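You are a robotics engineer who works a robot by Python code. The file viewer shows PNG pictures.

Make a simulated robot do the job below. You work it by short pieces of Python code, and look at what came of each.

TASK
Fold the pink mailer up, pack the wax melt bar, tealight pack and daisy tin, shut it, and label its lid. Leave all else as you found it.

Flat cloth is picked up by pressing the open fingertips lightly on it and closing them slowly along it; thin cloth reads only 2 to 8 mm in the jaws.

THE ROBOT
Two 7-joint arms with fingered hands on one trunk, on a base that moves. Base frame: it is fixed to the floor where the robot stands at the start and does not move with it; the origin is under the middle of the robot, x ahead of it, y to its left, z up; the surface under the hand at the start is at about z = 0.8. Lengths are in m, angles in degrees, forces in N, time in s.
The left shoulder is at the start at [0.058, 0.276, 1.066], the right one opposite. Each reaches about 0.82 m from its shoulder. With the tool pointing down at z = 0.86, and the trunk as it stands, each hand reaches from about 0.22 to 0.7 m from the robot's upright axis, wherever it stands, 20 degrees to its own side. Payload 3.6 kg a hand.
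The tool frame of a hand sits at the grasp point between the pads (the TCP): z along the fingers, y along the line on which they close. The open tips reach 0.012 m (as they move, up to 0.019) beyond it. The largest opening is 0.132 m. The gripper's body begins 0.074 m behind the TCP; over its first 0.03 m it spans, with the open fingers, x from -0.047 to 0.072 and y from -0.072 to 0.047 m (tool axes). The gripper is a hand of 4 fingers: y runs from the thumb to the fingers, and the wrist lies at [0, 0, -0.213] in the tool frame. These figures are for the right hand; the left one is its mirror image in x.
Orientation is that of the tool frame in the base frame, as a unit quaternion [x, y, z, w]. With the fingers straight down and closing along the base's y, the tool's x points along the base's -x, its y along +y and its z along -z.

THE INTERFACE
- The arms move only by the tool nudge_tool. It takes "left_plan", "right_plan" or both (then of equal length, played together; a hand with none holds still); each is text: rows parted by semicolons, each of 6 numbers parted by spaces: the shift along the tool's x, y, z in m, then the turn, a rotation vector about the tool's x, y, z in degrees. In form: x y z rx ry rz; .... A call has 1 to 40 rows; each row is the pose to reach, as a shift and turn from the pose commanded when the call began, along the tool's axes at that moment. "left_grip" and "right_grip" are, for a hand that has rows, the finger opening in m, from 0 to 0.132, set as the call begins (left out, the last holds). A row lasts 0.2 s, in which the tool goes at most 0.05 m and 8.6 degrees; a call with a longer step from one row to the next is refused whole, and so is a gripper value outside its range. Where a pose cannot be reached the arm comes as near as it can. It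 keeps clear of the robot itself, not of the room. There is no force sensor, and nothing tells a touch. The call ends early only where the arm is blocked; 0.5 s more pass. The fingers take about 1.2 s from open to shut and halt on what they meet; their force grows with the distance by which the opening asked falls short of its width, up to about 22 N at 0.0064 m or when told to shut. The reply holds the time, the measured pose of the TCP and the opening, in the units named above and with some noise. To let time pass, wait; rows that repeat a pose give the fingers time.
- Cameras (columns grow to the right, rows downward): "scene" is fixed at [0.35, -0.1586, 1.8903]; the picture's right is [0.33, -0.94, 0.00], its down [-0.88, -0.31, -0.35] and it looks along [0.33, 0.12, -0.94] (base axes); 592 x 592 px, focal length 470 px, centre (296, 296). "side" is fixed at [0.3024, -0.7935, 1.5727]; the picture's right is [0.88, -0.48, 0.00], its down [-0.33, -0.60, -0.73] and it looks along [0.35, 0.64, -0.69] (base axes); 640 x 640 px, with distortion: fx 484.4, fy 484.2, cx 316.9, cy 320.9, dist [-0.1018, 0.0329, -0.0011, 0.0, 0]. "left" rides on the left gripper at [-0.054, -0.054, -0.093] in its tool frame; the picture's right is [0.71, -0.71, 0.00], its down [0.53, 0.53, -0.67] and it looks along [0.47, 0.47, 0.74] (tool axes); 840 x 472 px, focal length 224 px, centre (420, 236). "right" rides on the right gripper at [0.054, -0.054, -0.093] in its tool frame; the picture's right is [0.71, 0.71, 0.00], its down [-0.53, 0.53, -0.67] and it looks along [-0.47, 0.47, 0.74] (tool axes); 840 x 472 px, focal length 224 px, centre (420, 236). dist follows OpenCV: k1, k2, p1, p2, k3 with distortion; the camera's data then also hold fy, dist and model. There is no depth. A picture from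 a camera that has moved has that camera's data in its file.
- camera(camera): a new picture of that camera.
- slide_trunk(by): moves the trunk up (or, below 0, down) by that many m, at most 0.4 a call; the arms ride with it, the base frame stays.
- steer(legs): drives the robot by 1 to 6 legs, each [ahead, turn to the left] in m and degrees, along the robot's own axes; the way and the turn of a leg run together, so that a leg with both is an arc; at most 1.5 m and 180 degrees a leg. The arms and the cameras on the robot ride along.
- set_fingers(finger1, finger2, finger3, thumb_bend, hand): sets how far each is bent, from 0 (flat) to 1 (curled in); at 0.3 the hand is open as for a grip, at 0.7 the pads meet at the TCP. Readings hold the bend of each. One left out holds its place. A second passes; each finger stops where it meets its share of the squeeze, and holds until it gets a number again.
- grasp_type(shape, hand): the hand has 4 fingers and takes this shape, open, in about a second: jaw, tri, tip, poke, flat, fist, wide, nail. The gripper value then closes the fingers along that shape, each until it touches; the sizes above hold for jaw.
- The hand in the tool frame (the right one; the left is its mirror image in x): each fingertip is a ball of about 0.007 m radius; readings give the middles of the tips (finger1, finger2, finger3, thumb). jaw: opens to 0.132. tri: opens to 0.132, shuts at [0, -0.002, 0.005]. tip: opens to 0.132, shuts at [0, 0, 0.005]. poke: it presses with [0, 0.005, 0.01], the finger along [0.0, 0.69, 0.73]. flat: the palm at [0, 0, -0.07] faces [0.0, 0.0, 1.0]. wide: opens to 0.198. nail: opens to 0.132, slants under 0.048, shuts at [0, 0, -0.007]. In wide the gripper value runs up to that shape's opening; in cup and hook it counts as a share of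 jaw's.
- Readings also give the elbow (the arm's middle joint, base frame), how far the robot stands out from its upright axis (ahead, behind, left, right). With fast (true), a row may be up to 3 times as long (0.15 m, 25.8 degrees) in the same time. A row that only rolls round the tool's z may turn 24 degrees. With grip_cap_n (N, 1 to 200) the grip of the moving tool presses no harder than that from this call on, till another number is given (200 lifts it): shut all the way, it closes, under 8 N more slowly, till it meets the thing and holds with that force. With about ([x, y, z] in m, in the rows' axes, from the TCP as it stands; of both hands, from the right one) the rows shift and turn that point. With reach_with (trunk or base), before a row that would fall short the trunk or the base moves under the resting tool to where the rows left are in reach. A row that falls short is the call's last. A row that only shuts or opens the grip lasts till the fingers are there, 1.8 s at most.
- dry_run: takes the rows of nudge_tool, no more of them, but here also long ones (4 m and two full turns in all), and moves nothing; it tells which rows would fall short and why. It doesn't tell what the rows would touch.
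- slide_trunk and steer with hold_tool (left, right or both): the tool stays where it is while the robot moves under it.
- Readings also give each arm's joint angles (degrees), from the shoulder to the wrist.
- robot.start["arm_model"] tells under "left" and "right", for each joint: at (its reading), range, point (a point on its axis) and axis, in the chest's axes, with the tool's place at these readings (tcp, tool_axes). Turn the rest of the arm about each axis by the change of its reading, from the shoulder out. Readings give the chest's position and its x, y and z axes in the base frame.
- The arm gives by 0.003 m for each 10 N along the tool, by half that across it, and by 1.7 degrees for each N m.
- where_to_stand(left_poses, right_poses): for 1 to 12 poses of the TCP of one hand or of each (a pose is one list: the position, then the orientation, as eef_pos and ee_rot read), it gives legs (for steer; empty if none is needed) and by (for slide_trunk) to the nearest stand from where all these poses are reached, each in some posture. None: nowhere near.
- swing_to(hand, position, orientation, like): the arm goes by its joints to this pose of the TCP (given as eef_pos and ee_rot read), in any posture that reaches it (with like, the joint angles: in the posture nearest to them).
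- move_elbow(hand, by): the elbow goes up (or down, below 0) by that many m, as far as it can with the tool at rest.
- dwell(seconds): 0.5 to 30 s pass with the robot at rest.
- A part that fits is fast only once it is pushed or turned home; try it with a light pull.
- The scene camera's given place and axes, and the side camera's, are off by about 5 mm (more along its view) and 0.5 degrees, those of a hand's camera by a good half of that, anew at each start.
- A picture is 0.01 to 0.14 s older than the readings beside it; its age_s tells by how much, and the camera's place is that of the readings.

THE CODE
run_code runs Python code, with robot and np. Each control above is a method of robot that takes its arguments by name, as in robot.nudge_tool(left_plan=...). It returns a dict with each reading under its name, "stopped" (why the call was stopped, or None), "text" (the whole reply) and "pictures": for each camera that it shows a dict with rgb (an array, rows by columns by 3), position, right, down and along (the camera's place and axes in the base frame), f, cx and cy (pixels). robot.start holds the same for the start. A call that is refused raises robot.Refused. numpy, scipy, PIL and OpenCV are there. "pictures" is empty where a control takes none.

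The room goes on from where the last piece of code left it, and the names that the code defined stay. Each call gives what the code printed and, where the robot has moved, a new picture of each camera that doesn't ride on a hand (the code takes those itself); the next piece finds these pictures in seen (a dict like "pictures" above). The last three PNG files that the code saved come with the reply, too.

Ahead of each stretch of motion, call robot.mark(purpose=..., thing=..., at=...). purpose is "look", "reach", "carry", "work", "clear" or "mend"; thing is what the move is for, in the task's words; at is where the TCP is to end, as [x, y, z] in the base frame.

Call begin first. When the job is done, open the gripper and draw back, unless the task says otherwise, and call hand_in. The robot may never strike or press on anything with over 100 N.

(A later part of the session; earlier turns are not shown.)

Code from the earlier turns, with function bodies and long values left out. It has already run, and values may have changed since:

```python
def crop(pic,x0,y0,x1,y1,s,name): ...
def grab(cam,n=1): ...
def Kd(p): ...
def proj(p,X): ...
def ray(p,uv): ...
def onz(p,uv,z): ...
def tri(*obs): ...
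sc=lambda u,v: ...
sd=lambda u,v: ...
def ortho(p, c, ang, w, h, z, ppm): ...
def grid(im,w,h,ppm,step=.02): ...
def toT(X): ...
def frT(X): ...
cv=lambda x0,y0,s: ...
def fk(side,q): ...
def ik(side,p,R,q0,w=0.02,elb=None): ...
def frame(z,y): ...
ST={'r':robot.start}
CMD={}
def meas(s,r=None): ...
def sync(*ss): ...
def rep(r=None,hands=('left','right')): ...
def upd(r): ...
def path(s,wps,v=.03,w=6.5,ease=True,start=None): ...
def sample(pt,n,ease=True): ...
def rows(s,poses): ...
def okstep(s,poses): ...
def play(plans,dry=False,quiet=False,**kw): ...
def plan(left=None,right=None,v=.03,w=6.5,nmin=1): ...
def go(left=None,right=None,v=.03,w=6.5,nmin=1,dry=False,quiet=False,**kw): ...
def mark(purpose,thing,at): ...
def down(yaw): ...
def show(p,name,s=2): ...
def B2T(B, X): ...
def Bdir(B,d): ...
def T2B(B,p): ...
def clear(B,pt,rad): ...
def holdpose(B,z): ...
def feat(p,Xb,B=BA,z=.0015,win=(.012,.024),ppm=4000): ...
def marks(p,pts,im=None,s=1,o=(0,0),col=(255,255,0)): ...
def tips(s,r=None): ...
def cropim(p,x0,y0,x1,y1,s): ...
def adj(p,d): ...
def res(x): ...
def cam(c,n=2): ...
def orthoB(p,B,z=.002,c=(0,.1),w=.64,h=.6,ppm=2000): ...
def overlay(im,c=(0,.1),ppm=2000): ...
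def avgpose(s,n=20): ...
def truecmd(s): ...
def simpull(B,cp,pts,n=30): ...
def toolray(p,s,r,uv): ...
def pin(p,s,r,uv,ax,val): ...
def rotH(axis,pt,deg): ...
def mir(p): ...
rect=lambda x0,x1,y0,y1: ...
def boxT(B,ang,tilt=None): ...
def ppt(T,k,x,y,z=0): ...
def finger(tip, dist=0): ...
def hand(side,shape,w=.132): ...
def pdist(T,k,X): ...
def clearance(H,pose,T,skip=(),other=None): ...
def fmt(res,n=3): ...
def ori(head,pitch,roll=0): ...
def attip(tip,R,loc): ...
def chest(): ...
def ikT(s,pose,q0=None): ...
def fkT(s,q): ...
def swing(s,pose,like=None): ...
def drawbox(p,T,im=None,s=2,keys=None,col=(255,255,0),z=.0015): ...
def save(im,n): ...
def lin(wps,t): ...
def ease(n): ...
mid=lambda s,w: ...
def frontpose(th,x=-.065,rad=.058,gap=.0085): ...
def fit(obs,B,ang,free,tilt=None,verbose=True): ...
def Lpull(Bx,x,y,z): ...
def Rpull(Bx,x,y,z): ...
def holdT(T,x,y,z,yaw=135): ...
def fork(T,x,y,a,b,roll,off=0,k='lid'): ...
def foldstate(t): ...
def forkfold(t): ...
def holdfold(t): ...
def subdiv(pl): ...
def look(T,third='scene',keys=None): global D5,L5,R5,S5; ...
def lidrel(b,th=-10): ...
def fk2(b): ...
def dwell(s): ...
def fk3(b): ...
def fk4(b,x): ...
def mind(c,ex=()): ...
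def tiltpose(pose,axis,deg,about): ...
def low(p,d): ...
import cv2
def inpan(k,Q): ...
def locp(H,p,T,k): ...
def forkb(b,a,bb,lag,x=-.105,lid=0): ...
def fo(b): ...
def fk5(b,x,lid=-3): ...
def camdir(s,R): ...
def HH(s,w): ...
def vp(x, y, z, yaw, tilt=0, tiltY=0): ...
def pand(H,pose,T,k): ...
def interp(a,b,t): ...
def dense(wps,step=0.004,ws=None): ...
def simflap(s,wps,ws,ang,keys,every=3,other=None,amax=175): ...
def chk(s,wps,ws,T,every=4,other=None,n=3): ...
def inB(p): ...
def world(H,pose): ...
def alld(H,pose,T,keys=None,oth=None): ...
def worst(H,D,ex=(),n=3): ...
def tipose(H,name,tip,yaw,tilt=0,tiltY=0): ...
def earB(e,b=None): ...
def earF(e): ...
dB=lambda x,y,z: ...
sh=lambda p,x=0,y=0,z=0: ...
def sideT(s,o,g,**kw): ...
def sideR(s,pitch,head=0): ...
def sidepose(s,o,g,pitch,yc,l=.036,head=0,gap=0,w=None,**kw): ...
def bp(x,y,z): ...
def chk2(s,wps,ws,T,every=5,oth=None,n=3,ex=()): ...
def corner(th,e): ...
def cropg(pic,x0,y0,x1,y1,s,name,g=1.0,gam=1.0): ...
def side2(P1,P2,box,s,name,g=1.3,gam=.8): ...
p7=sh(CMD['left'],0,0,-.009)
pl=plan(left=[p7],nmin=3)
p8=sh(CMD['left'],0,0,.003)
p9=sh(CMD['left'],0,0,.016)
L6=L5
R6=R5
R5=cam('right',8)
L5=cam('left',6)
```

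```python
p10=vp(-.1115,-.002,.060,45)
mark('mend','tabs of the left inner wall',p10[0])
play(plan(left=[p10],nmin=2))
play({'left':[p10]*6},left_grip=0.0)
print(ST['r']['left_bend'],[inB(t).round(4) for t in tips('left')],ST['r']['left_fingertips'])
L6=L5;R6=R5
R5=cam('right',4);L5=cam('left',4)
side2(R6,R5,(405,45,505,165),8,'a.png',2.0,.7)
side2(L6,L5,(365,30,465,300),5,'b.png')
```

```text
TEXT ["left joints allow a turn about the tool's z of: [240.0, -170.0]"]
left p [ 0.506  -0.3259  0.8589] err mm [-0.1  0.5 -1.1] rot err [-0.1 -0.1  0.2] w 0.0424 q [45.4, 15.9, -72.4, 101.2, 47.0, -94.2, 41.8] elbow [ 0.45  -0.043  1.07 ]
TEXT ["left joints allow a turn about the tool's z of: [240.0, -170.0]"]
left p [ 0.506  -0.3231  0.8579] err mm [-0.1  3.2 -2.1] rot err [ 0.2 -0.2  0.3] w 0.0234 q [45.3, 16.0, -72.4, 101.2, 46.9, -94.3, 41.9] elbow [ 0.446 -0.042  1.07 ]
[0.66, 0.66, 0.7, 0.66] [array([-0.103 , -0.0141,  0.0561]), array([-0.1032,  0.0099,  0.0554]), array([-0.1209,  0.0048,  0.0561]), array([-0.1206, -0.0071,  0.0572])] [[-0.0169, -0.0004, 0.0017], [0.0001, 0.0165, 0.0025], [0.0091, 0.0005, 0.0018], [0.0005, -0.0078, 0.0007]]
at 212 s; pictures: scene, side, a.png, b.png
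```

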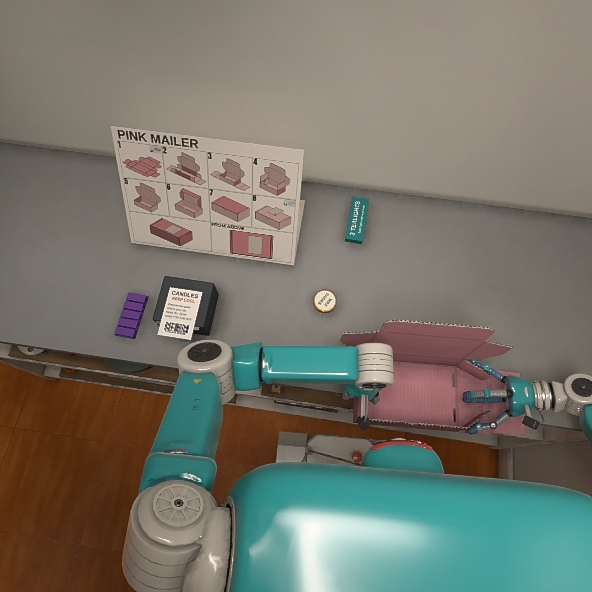

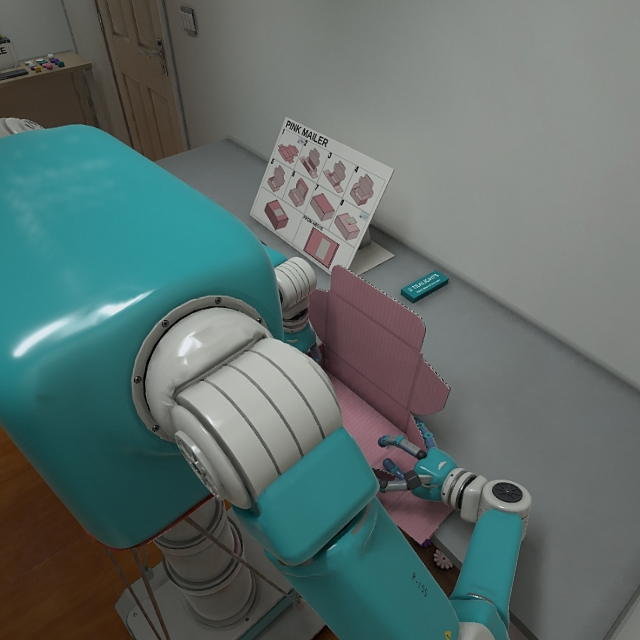

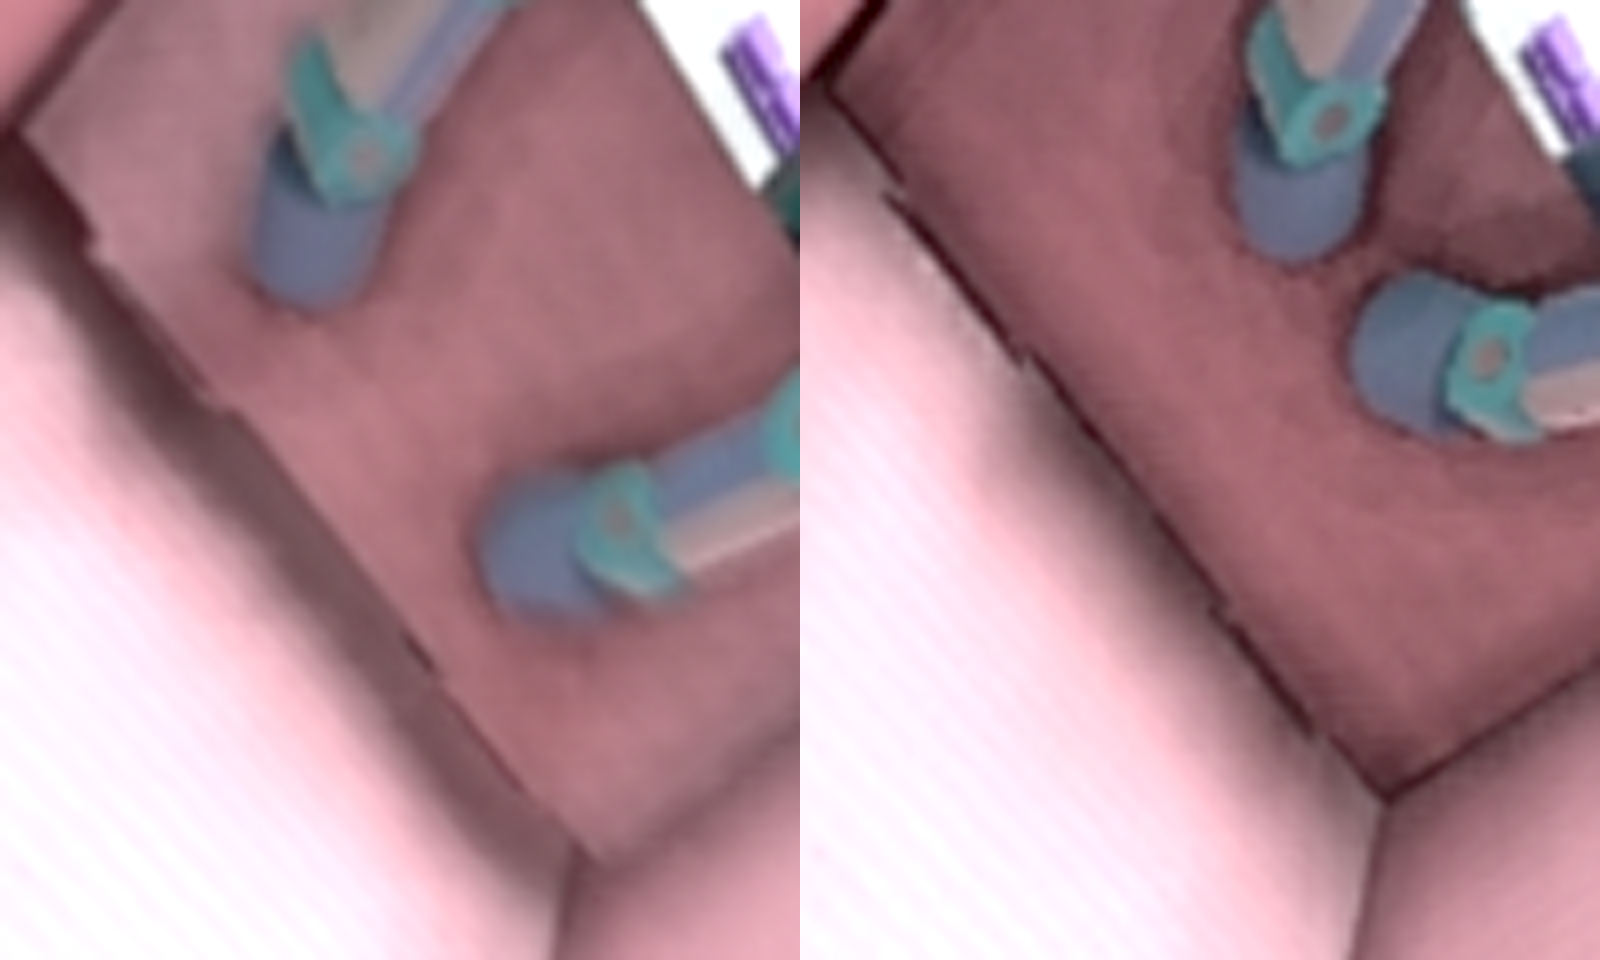

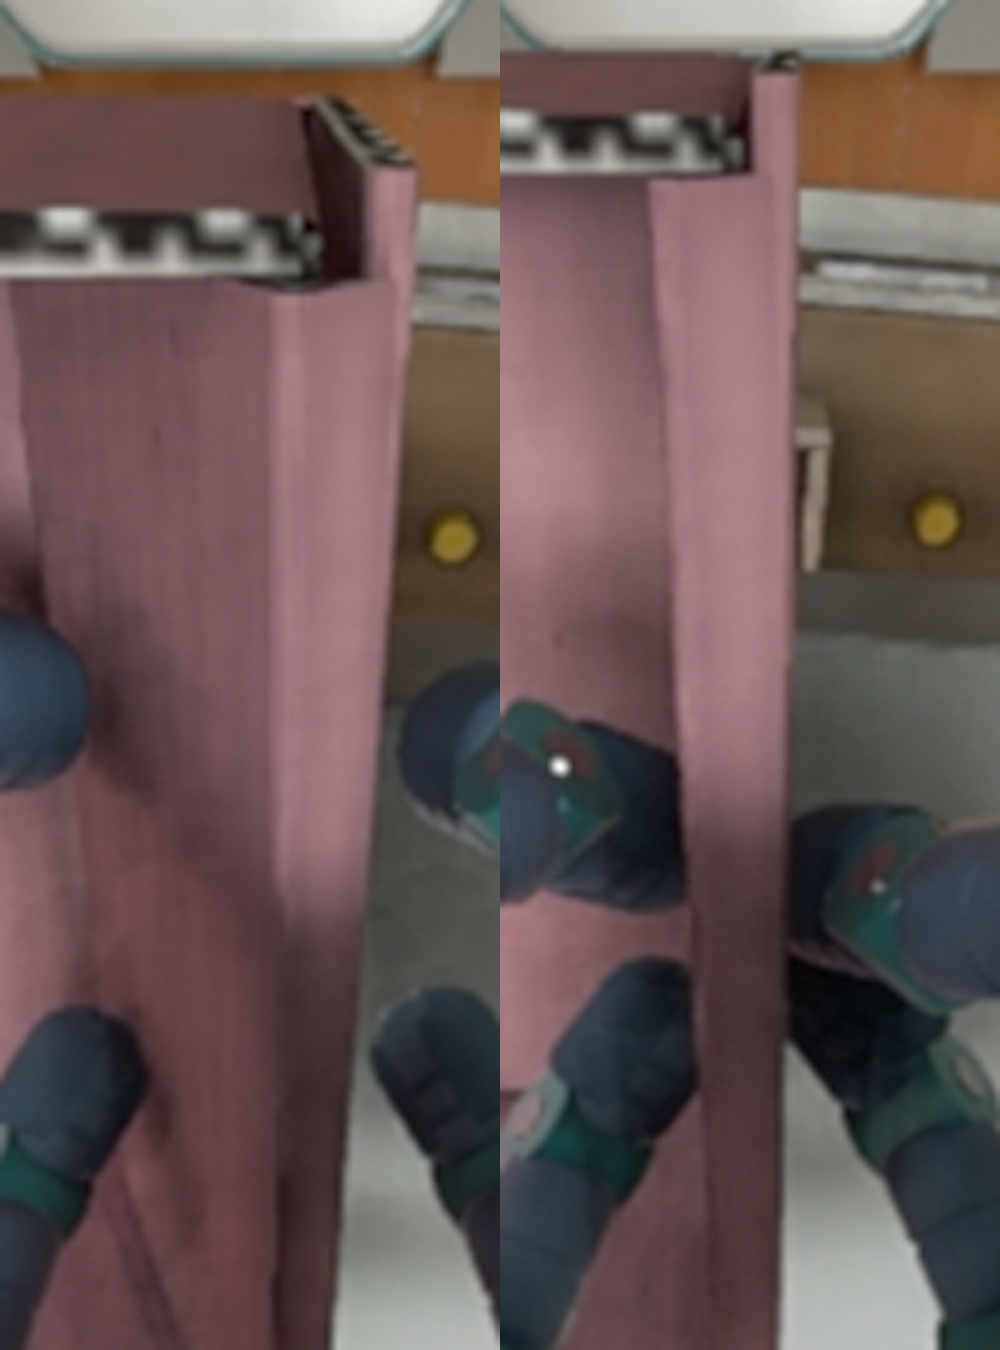

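```python
p11=sh(CMD['left'],0,0,-.017)
mark('work','tabs of the left inner wall',p11[0])
play(plan(left=[p11],nmin=4))
print(ST['r']['left_bend'],[inB(t).round(4) for t in tips('left')],ST['r']['left_fingertips'])
L6=L5;R6=R5
R5=cam('right',6);L5=cam('left',4)
side2(R6,R5,(405,35,505,165),8,'a.png',2.0,.7)
side2(L6,L5,(375,30,445,130),10,'b.png')
```

```text
TEXT ["left joints allow a turn about the tool's z of: [240.0, -170.0]"]
left p [ 0.5062 -0.3232  0.8522] err mm [0.1 3.2 9.2] rot err [ 0.1 -0.3  0.4] w 0.0247 q [44.8, 15.9, -72.7, 100.5, 46.1, -93.4, 41.6] elbow [ 0.446 -0.042  1.072]
[0.66, 0.66, 0.71, 0.66] [array([-0.1039, -0.0135,  0.0512]), array([-0.1034,  0.0088,  0.0508]), array([-0.1208,  0.005 ,  0.0504]), array([-0.1205, -0.0069,  0.0515])] [[-0.016, -0.0008, 0.0009], [-0.0007, 0.0154, 0.0014], [0.0091, 0.0005, 0.0018], [0.0005, -0.0078, 0.0007]]
at 213 s; pictures: scene, side, a.png, b.png
```

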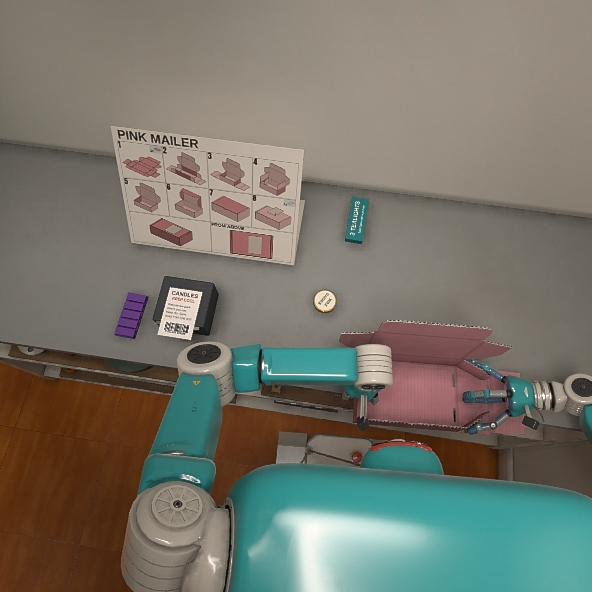

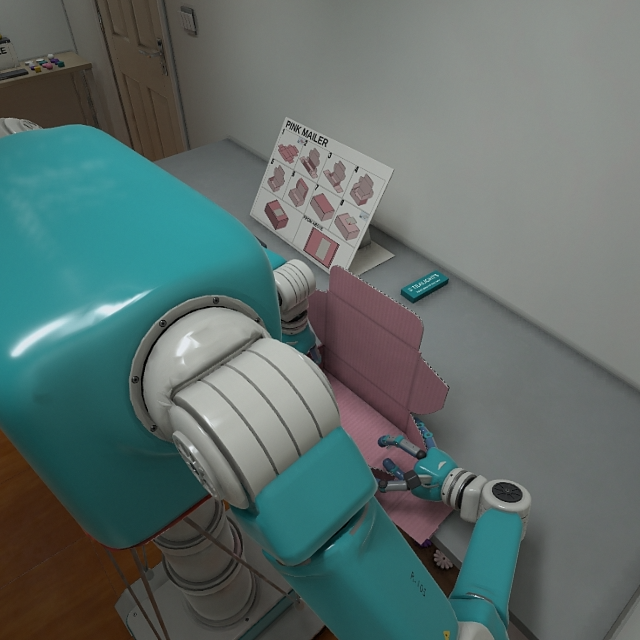

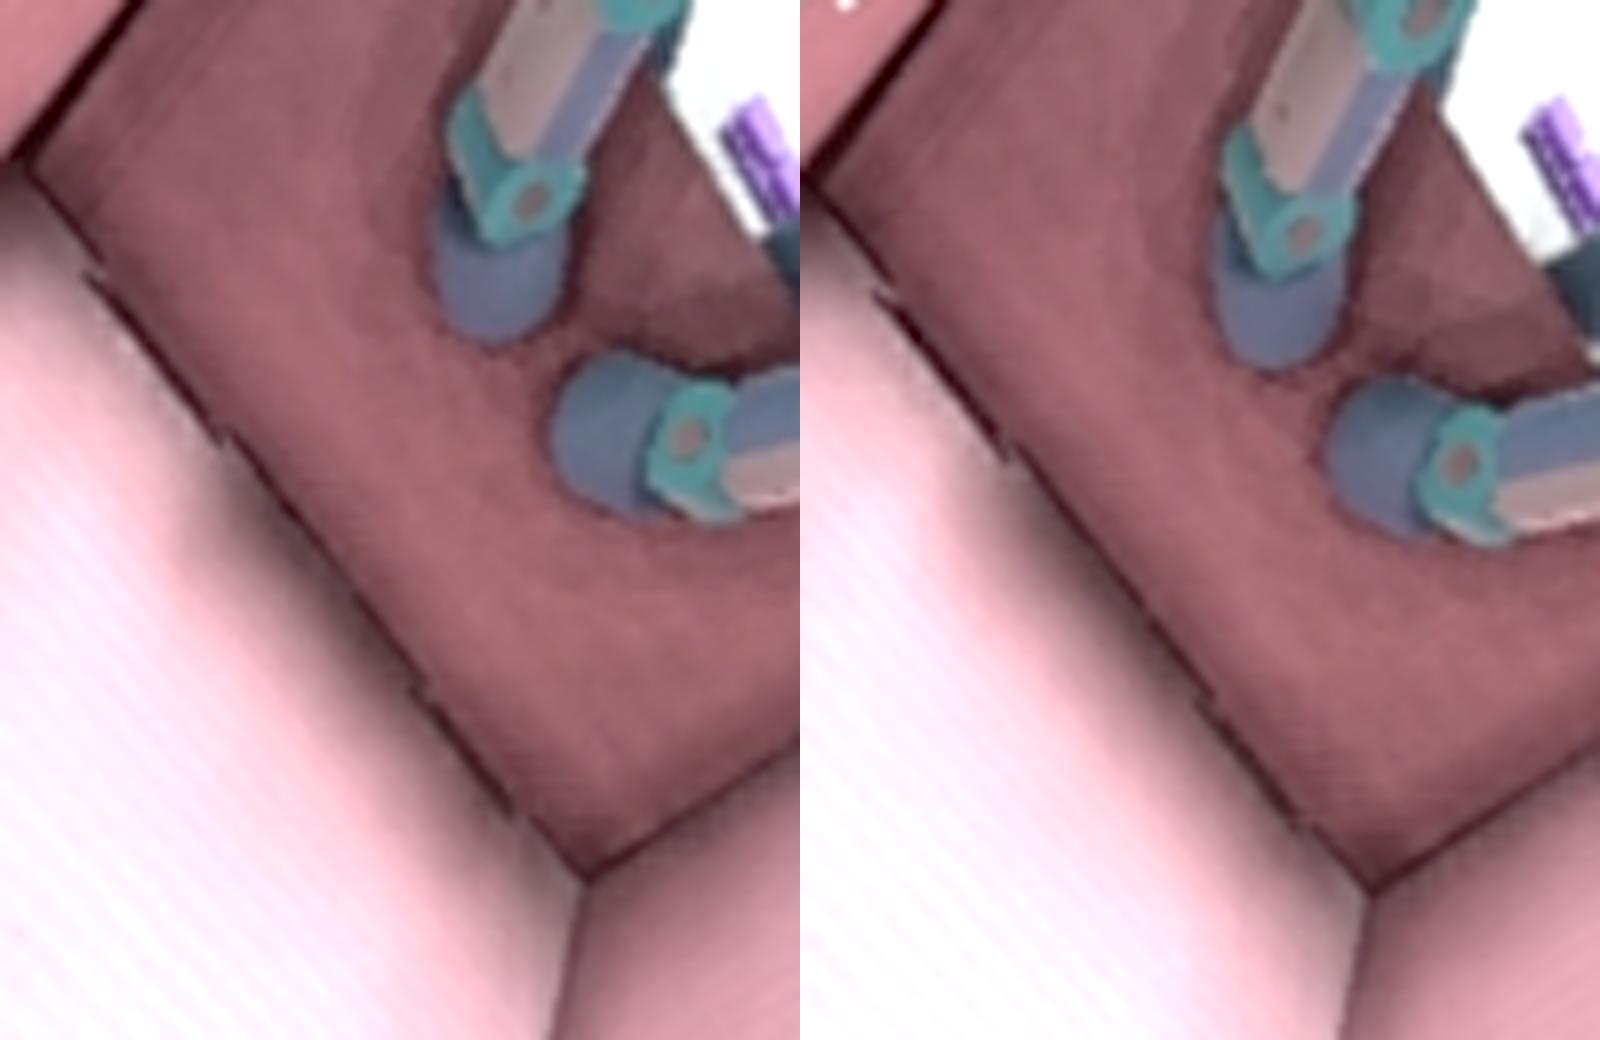

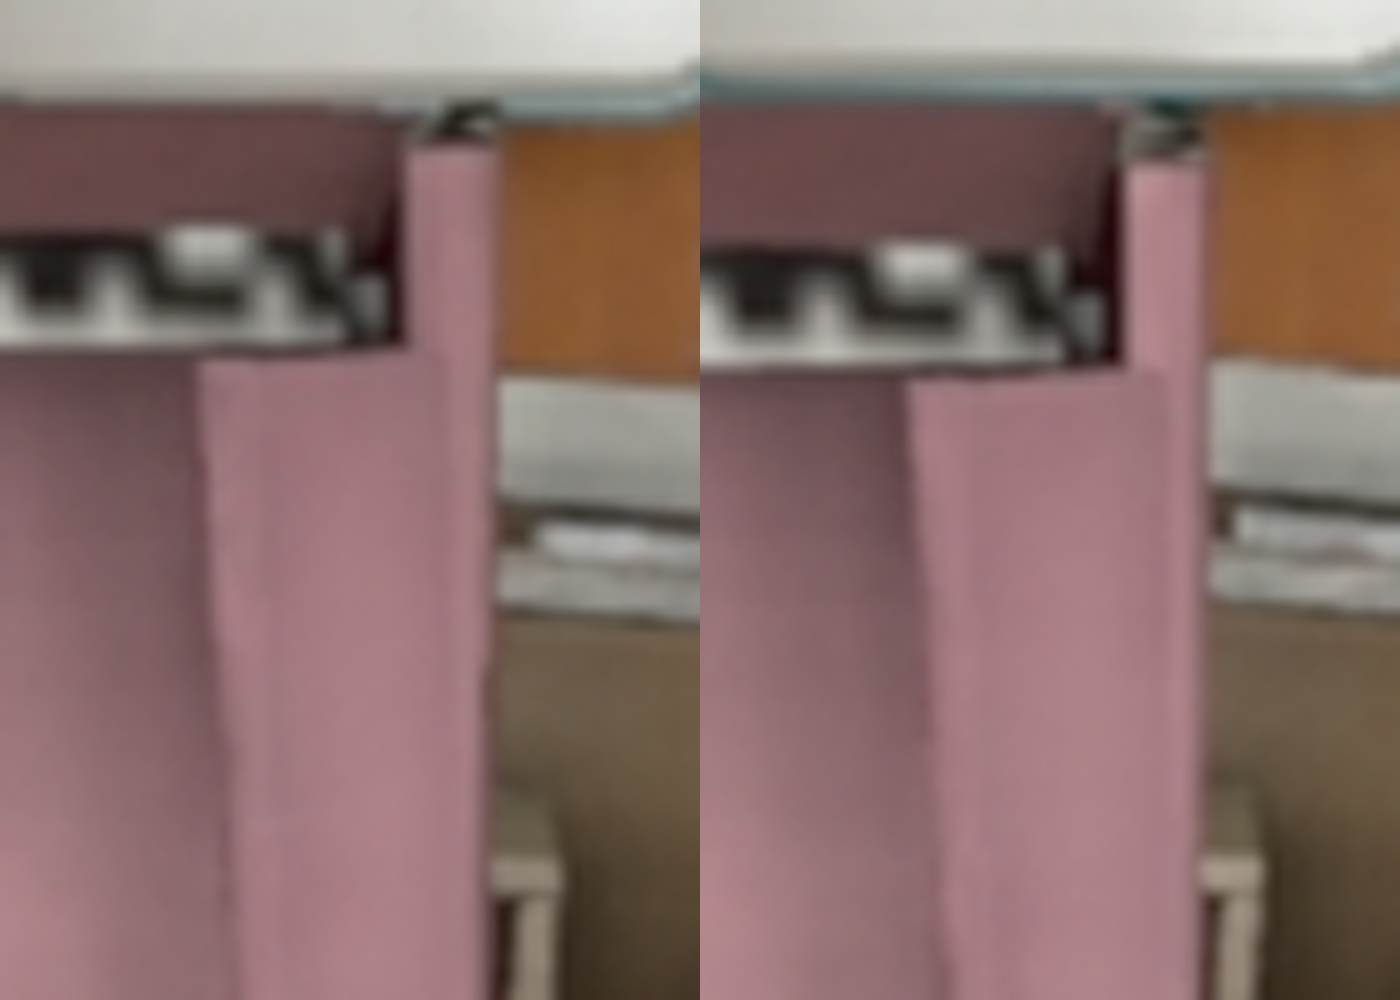

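```python
p12=sh(CMD['left'],0,0,-.008)
play(plan(left=[p12],nmin=3))
print(ST['r']['left_bend'],[inB(t).round(4) for t in tips('left')],ST['r']['left_fingertips'])
L6=L5;R6=R5
R5=cam('right',6);L5=cam('left',4)
side2(R6,R5,(405,35,505,165),8,'a.png',2.0,.7)
side2(L6,L5,(375,30,445,130),10,'b.png')
```

```text
TEXT ["left joints allow a turn about the tool's z of: [240.0, -170.0]"]
left p [ 0.5055 -0.3237  0.851 ] err mm [-0.7  2.6 16. ] rot err [-0.2 -0.3  0.4] w 0.0257 q [44.7, 15.9, -72.8, 100.2, 46.0, -93.0, 41.3] elbow [ 0.444 -0.044  1.07 ]
[0.67, 0.67, 0.71, 0.65] [array([-0.1033, -0.0143,  0.0501]), array([-0.1028,  0.0092,  0.0511]), array([-0.1205,  0.0036,  0.0498]), array([-0.1198, -0.0075,  0.051 ])] [[-0.016, -0.0008, 0.0009], [0.0001, 0.0163, 0.0], [0.0088, -0.0001, 0.0012], [0.0005, -0.0076, -0.0001]]
at 214 s; pictures: scene, side, a.png, b.png
```

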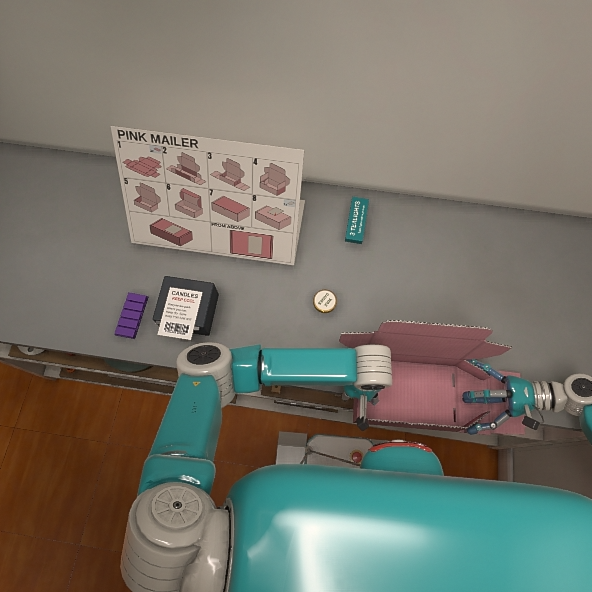

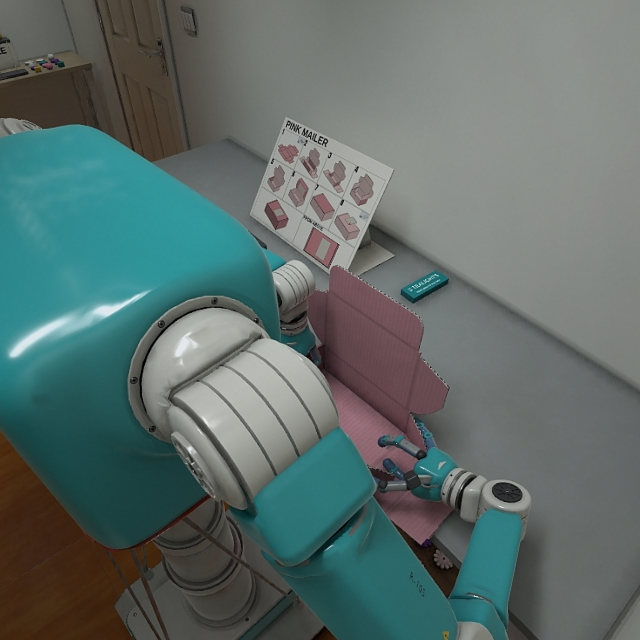

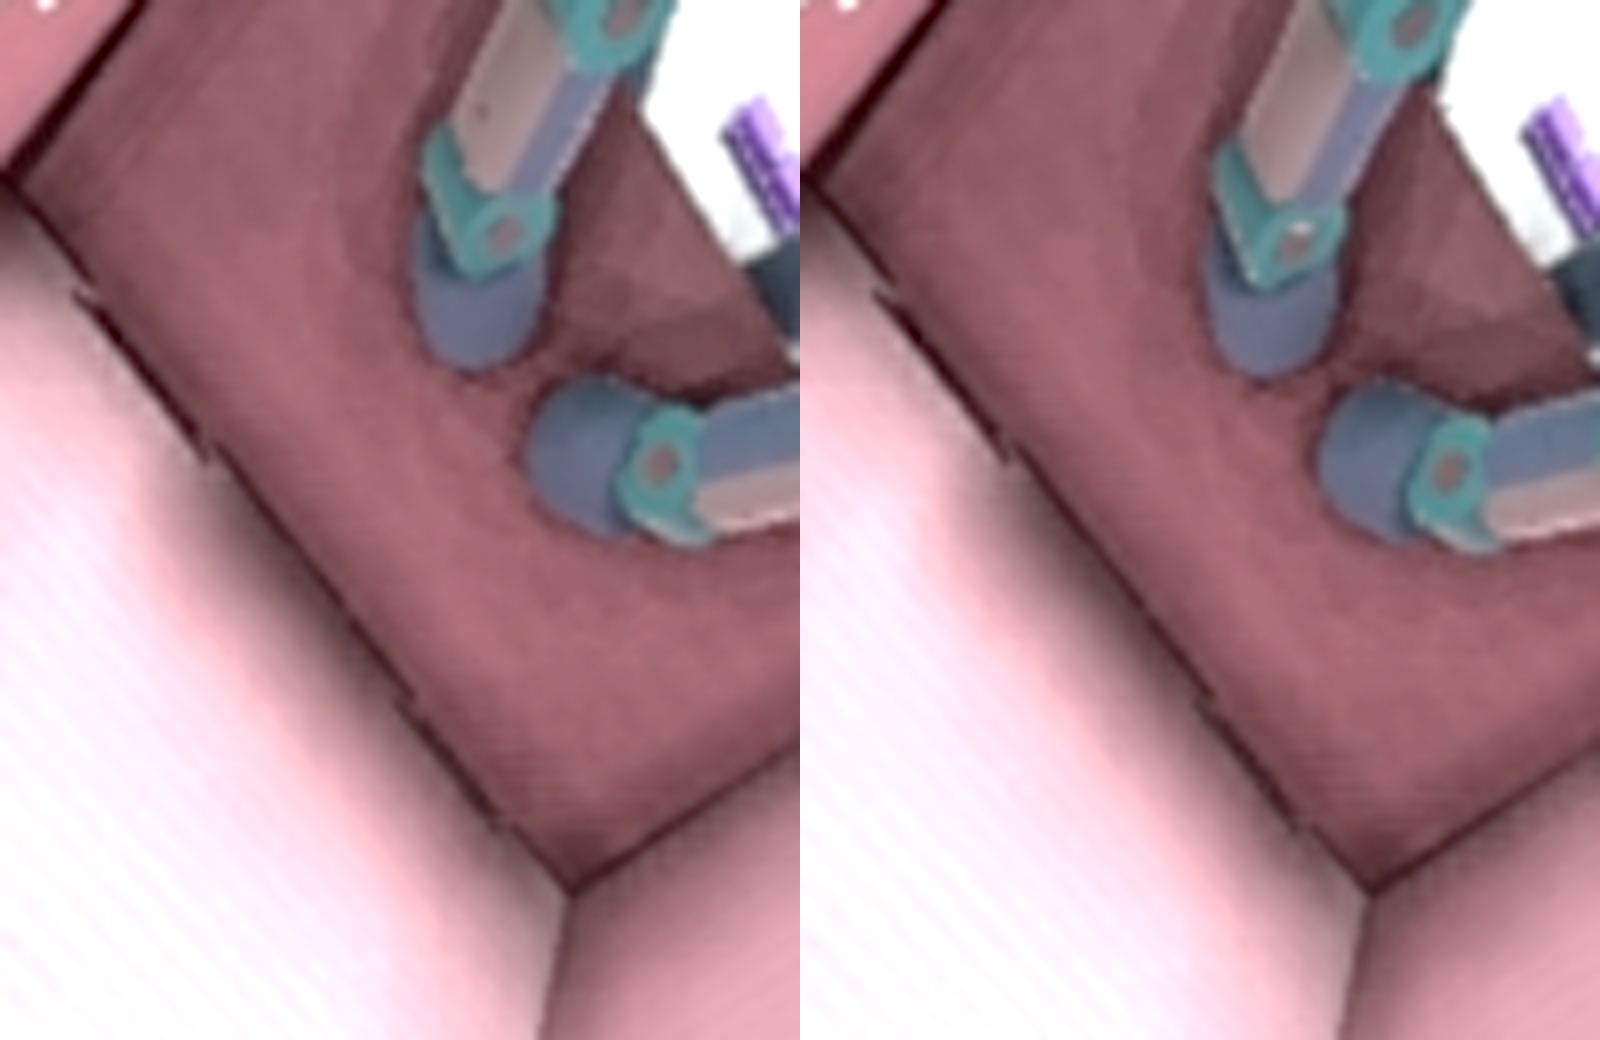

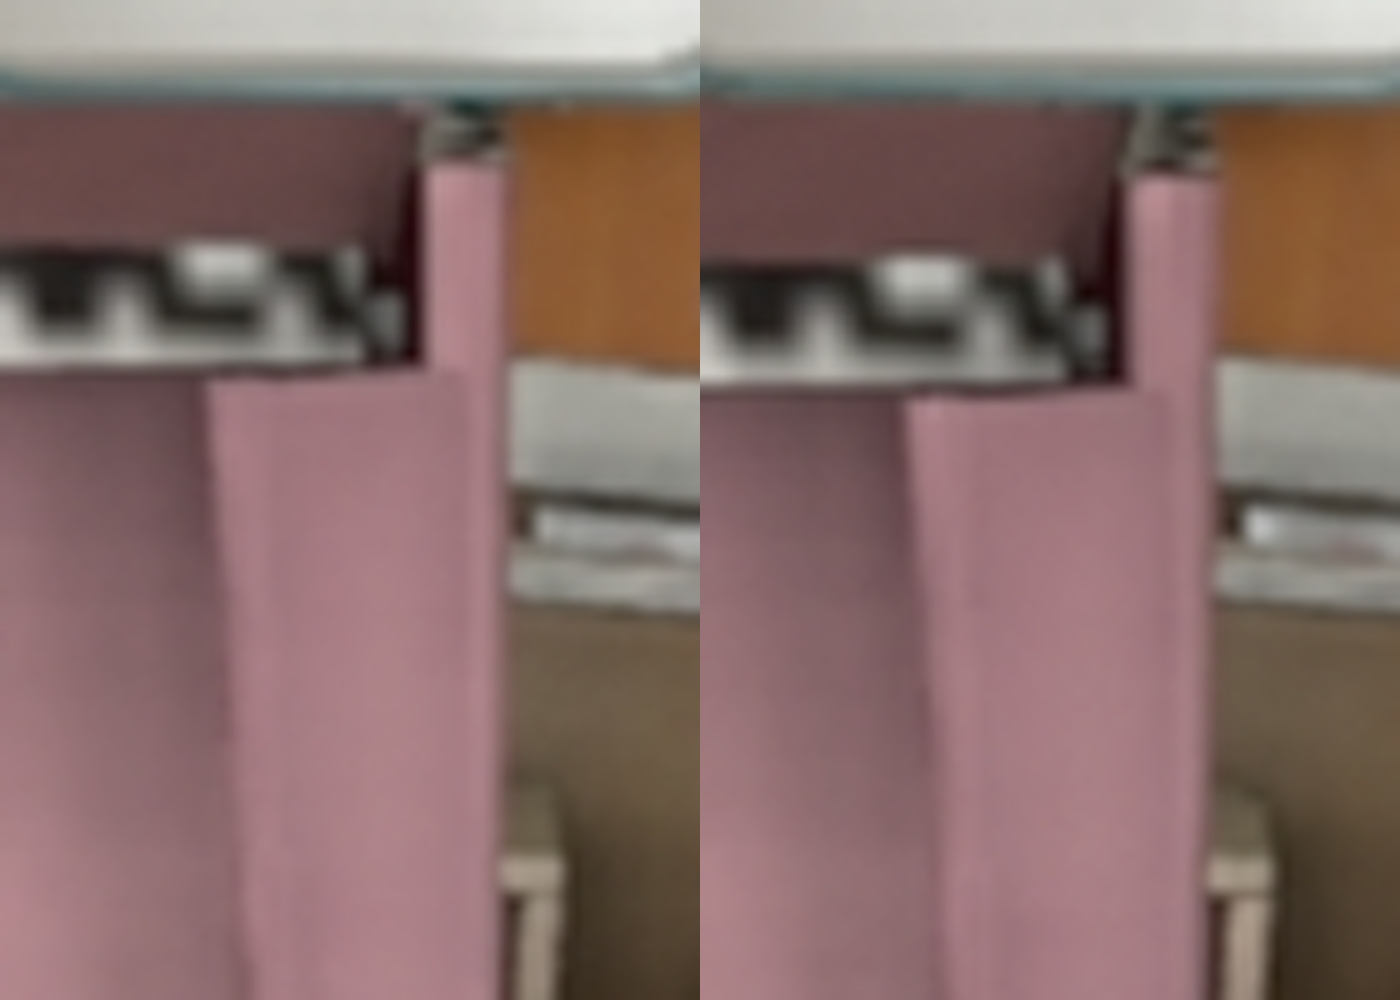

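```python
p13=sh(CMD['left'],0,0,.012)
play(plan(left=[p13],nmin=2))
R7=cam('right',16)
im=R7['rgb'][235:300,395:465].astype(np.float32).mean(2)
hp=im-cv2.GaussianBlur(im,(0,0),3)
hp=cv2.resize(np.clip(hp*25+128,0,255),None,fx=15,fy=15,interpolation=cv2.INTER_CUBIC)
save(np.clip(hp,0,255).astype(np.uint8),'a.png'); cropg(R7,395,235,465,300,15,'b.png',1.2,.9)
```

```text
TEXT ["left joints allow a turn about the tool's z of: [240.0, -170.0]"]
left p [ 0.5056 -0.3238  0.8515] err mm [-0.6  2.6  4.5] rot err [ 0.1 -0.2  0.3] w 0.0255 q [44.8, 15.9, -72.7, 100.4, 46.3, -93.4, 41.4] elbow [ 0.444 -0.044  1.07 ]
at 214 s; pictures: scene, side, a.png, b.png
```

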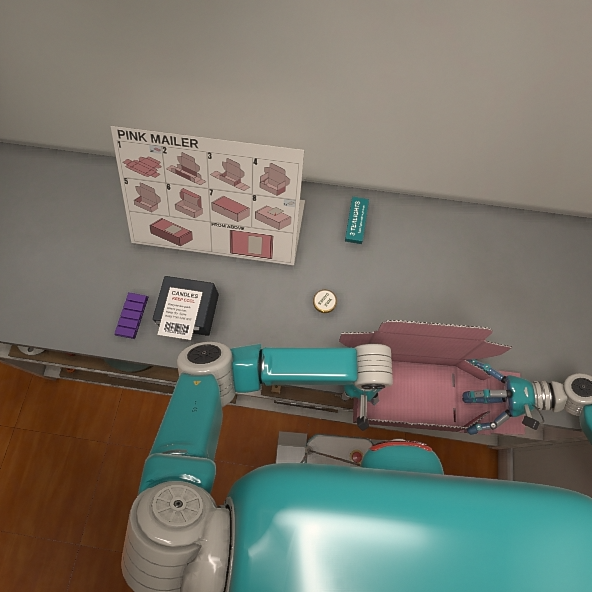

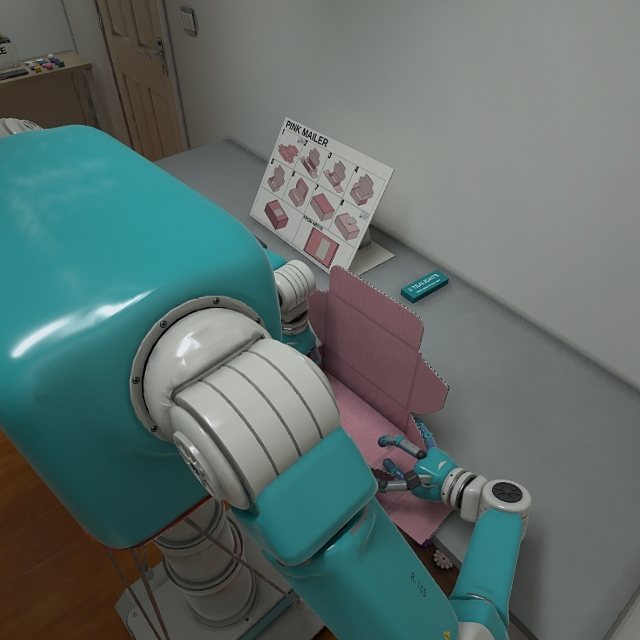

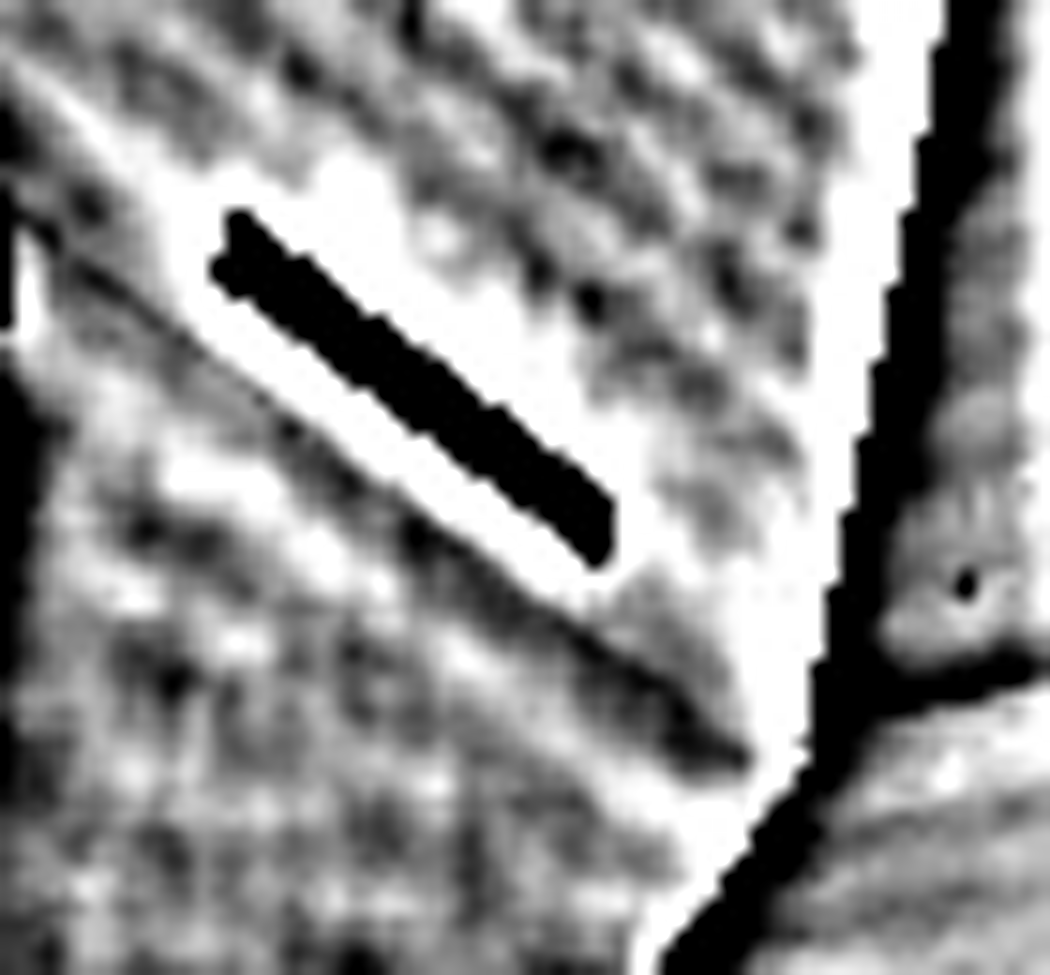

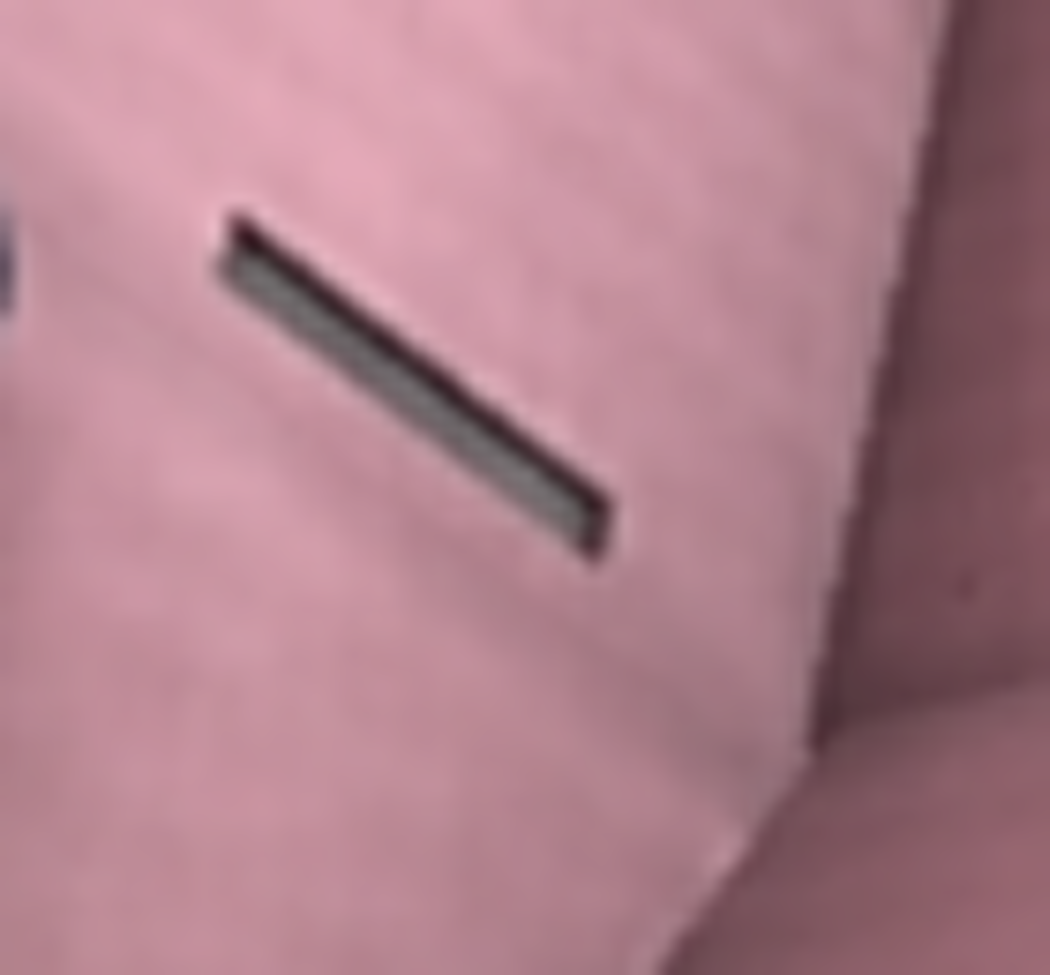

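```python
c15=cv(395,235,15)
for n,uv in dict(in1=(237,208),in2=(620,503),out1=(213,270),out2=(596,568),cr1=(100,280),cr2=(400,525),cr3=(650,690),ear=(835,722)).items():
    X=onz(R7,c15(*uv),0.8025); print(n,inB(toT(X)).round(4))
```

```text
in1 [0.1093 0.0239 0.0025]
in2 [0.1094 0.0546 0.0025]
out1 [0.1134 0.0238 0.0025]
out2 [0.114  0.054  0.0025]
cr1 [0.1181 0.0176 0.0025]
cr2 [0.1194 0.0401 0.0025]
cr3 [0.1185 0.06   0.0025]
ear [0.1126 0.0747 0.0025]
at 214 s; pictures: none, as the robot has not moved
```

```python
SX=0.108
p14=sh(CMD['left'],0,0,.0055)
mark('mend','tabs of the left inner wall',p14[0])
play({'left':[p14]*3},left_grip=0.028)
print(ST['r']['left_bend'],[inB(t).round(4) for t in tips('left')],ST['r']['left_fingertips'])
L6=L5;R6=R5
R5=cam('right',6);L5=cam('left',4)
side2(R6,R5,(405,35,505,165),8,'a.png',2.0,.7)
side2(L6,L5,(365,30,465,300),5,'b.png')
```

```text
TEXT ["left joints allow a turn about the tool's z of: [240.0, -170.0]"]
left p [ 0.5059 -0.324   0.8516] err mm [-0.2  2.3 -0.9] rot err [0.4 0.  0. ] w 0.0277 q [44.9, 15.8, -72.6, 100.4, 46.5, -93.7, 41.3] elbow [ 0.446 -0.041  1.071]
[0.65, 0.65, 0.69, 0.64] [array([-0.1013, -0.0146,  0.0506]), array([-0.1024,  0.0107,  0.05  ]), array([-0.1223,  0.0058,  0.0494]), array([-0.1204, -0.009 ,  0.0506])] [[-0.0177, 0.0, 0.0009], [0.0009, 0.0171, 0.0015], [0.0115, -0.0004, 0.0023], [-0.0003, -0.0096, 0.001]]
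at 215 s; pictures: scene, side, a.png, b.png
```

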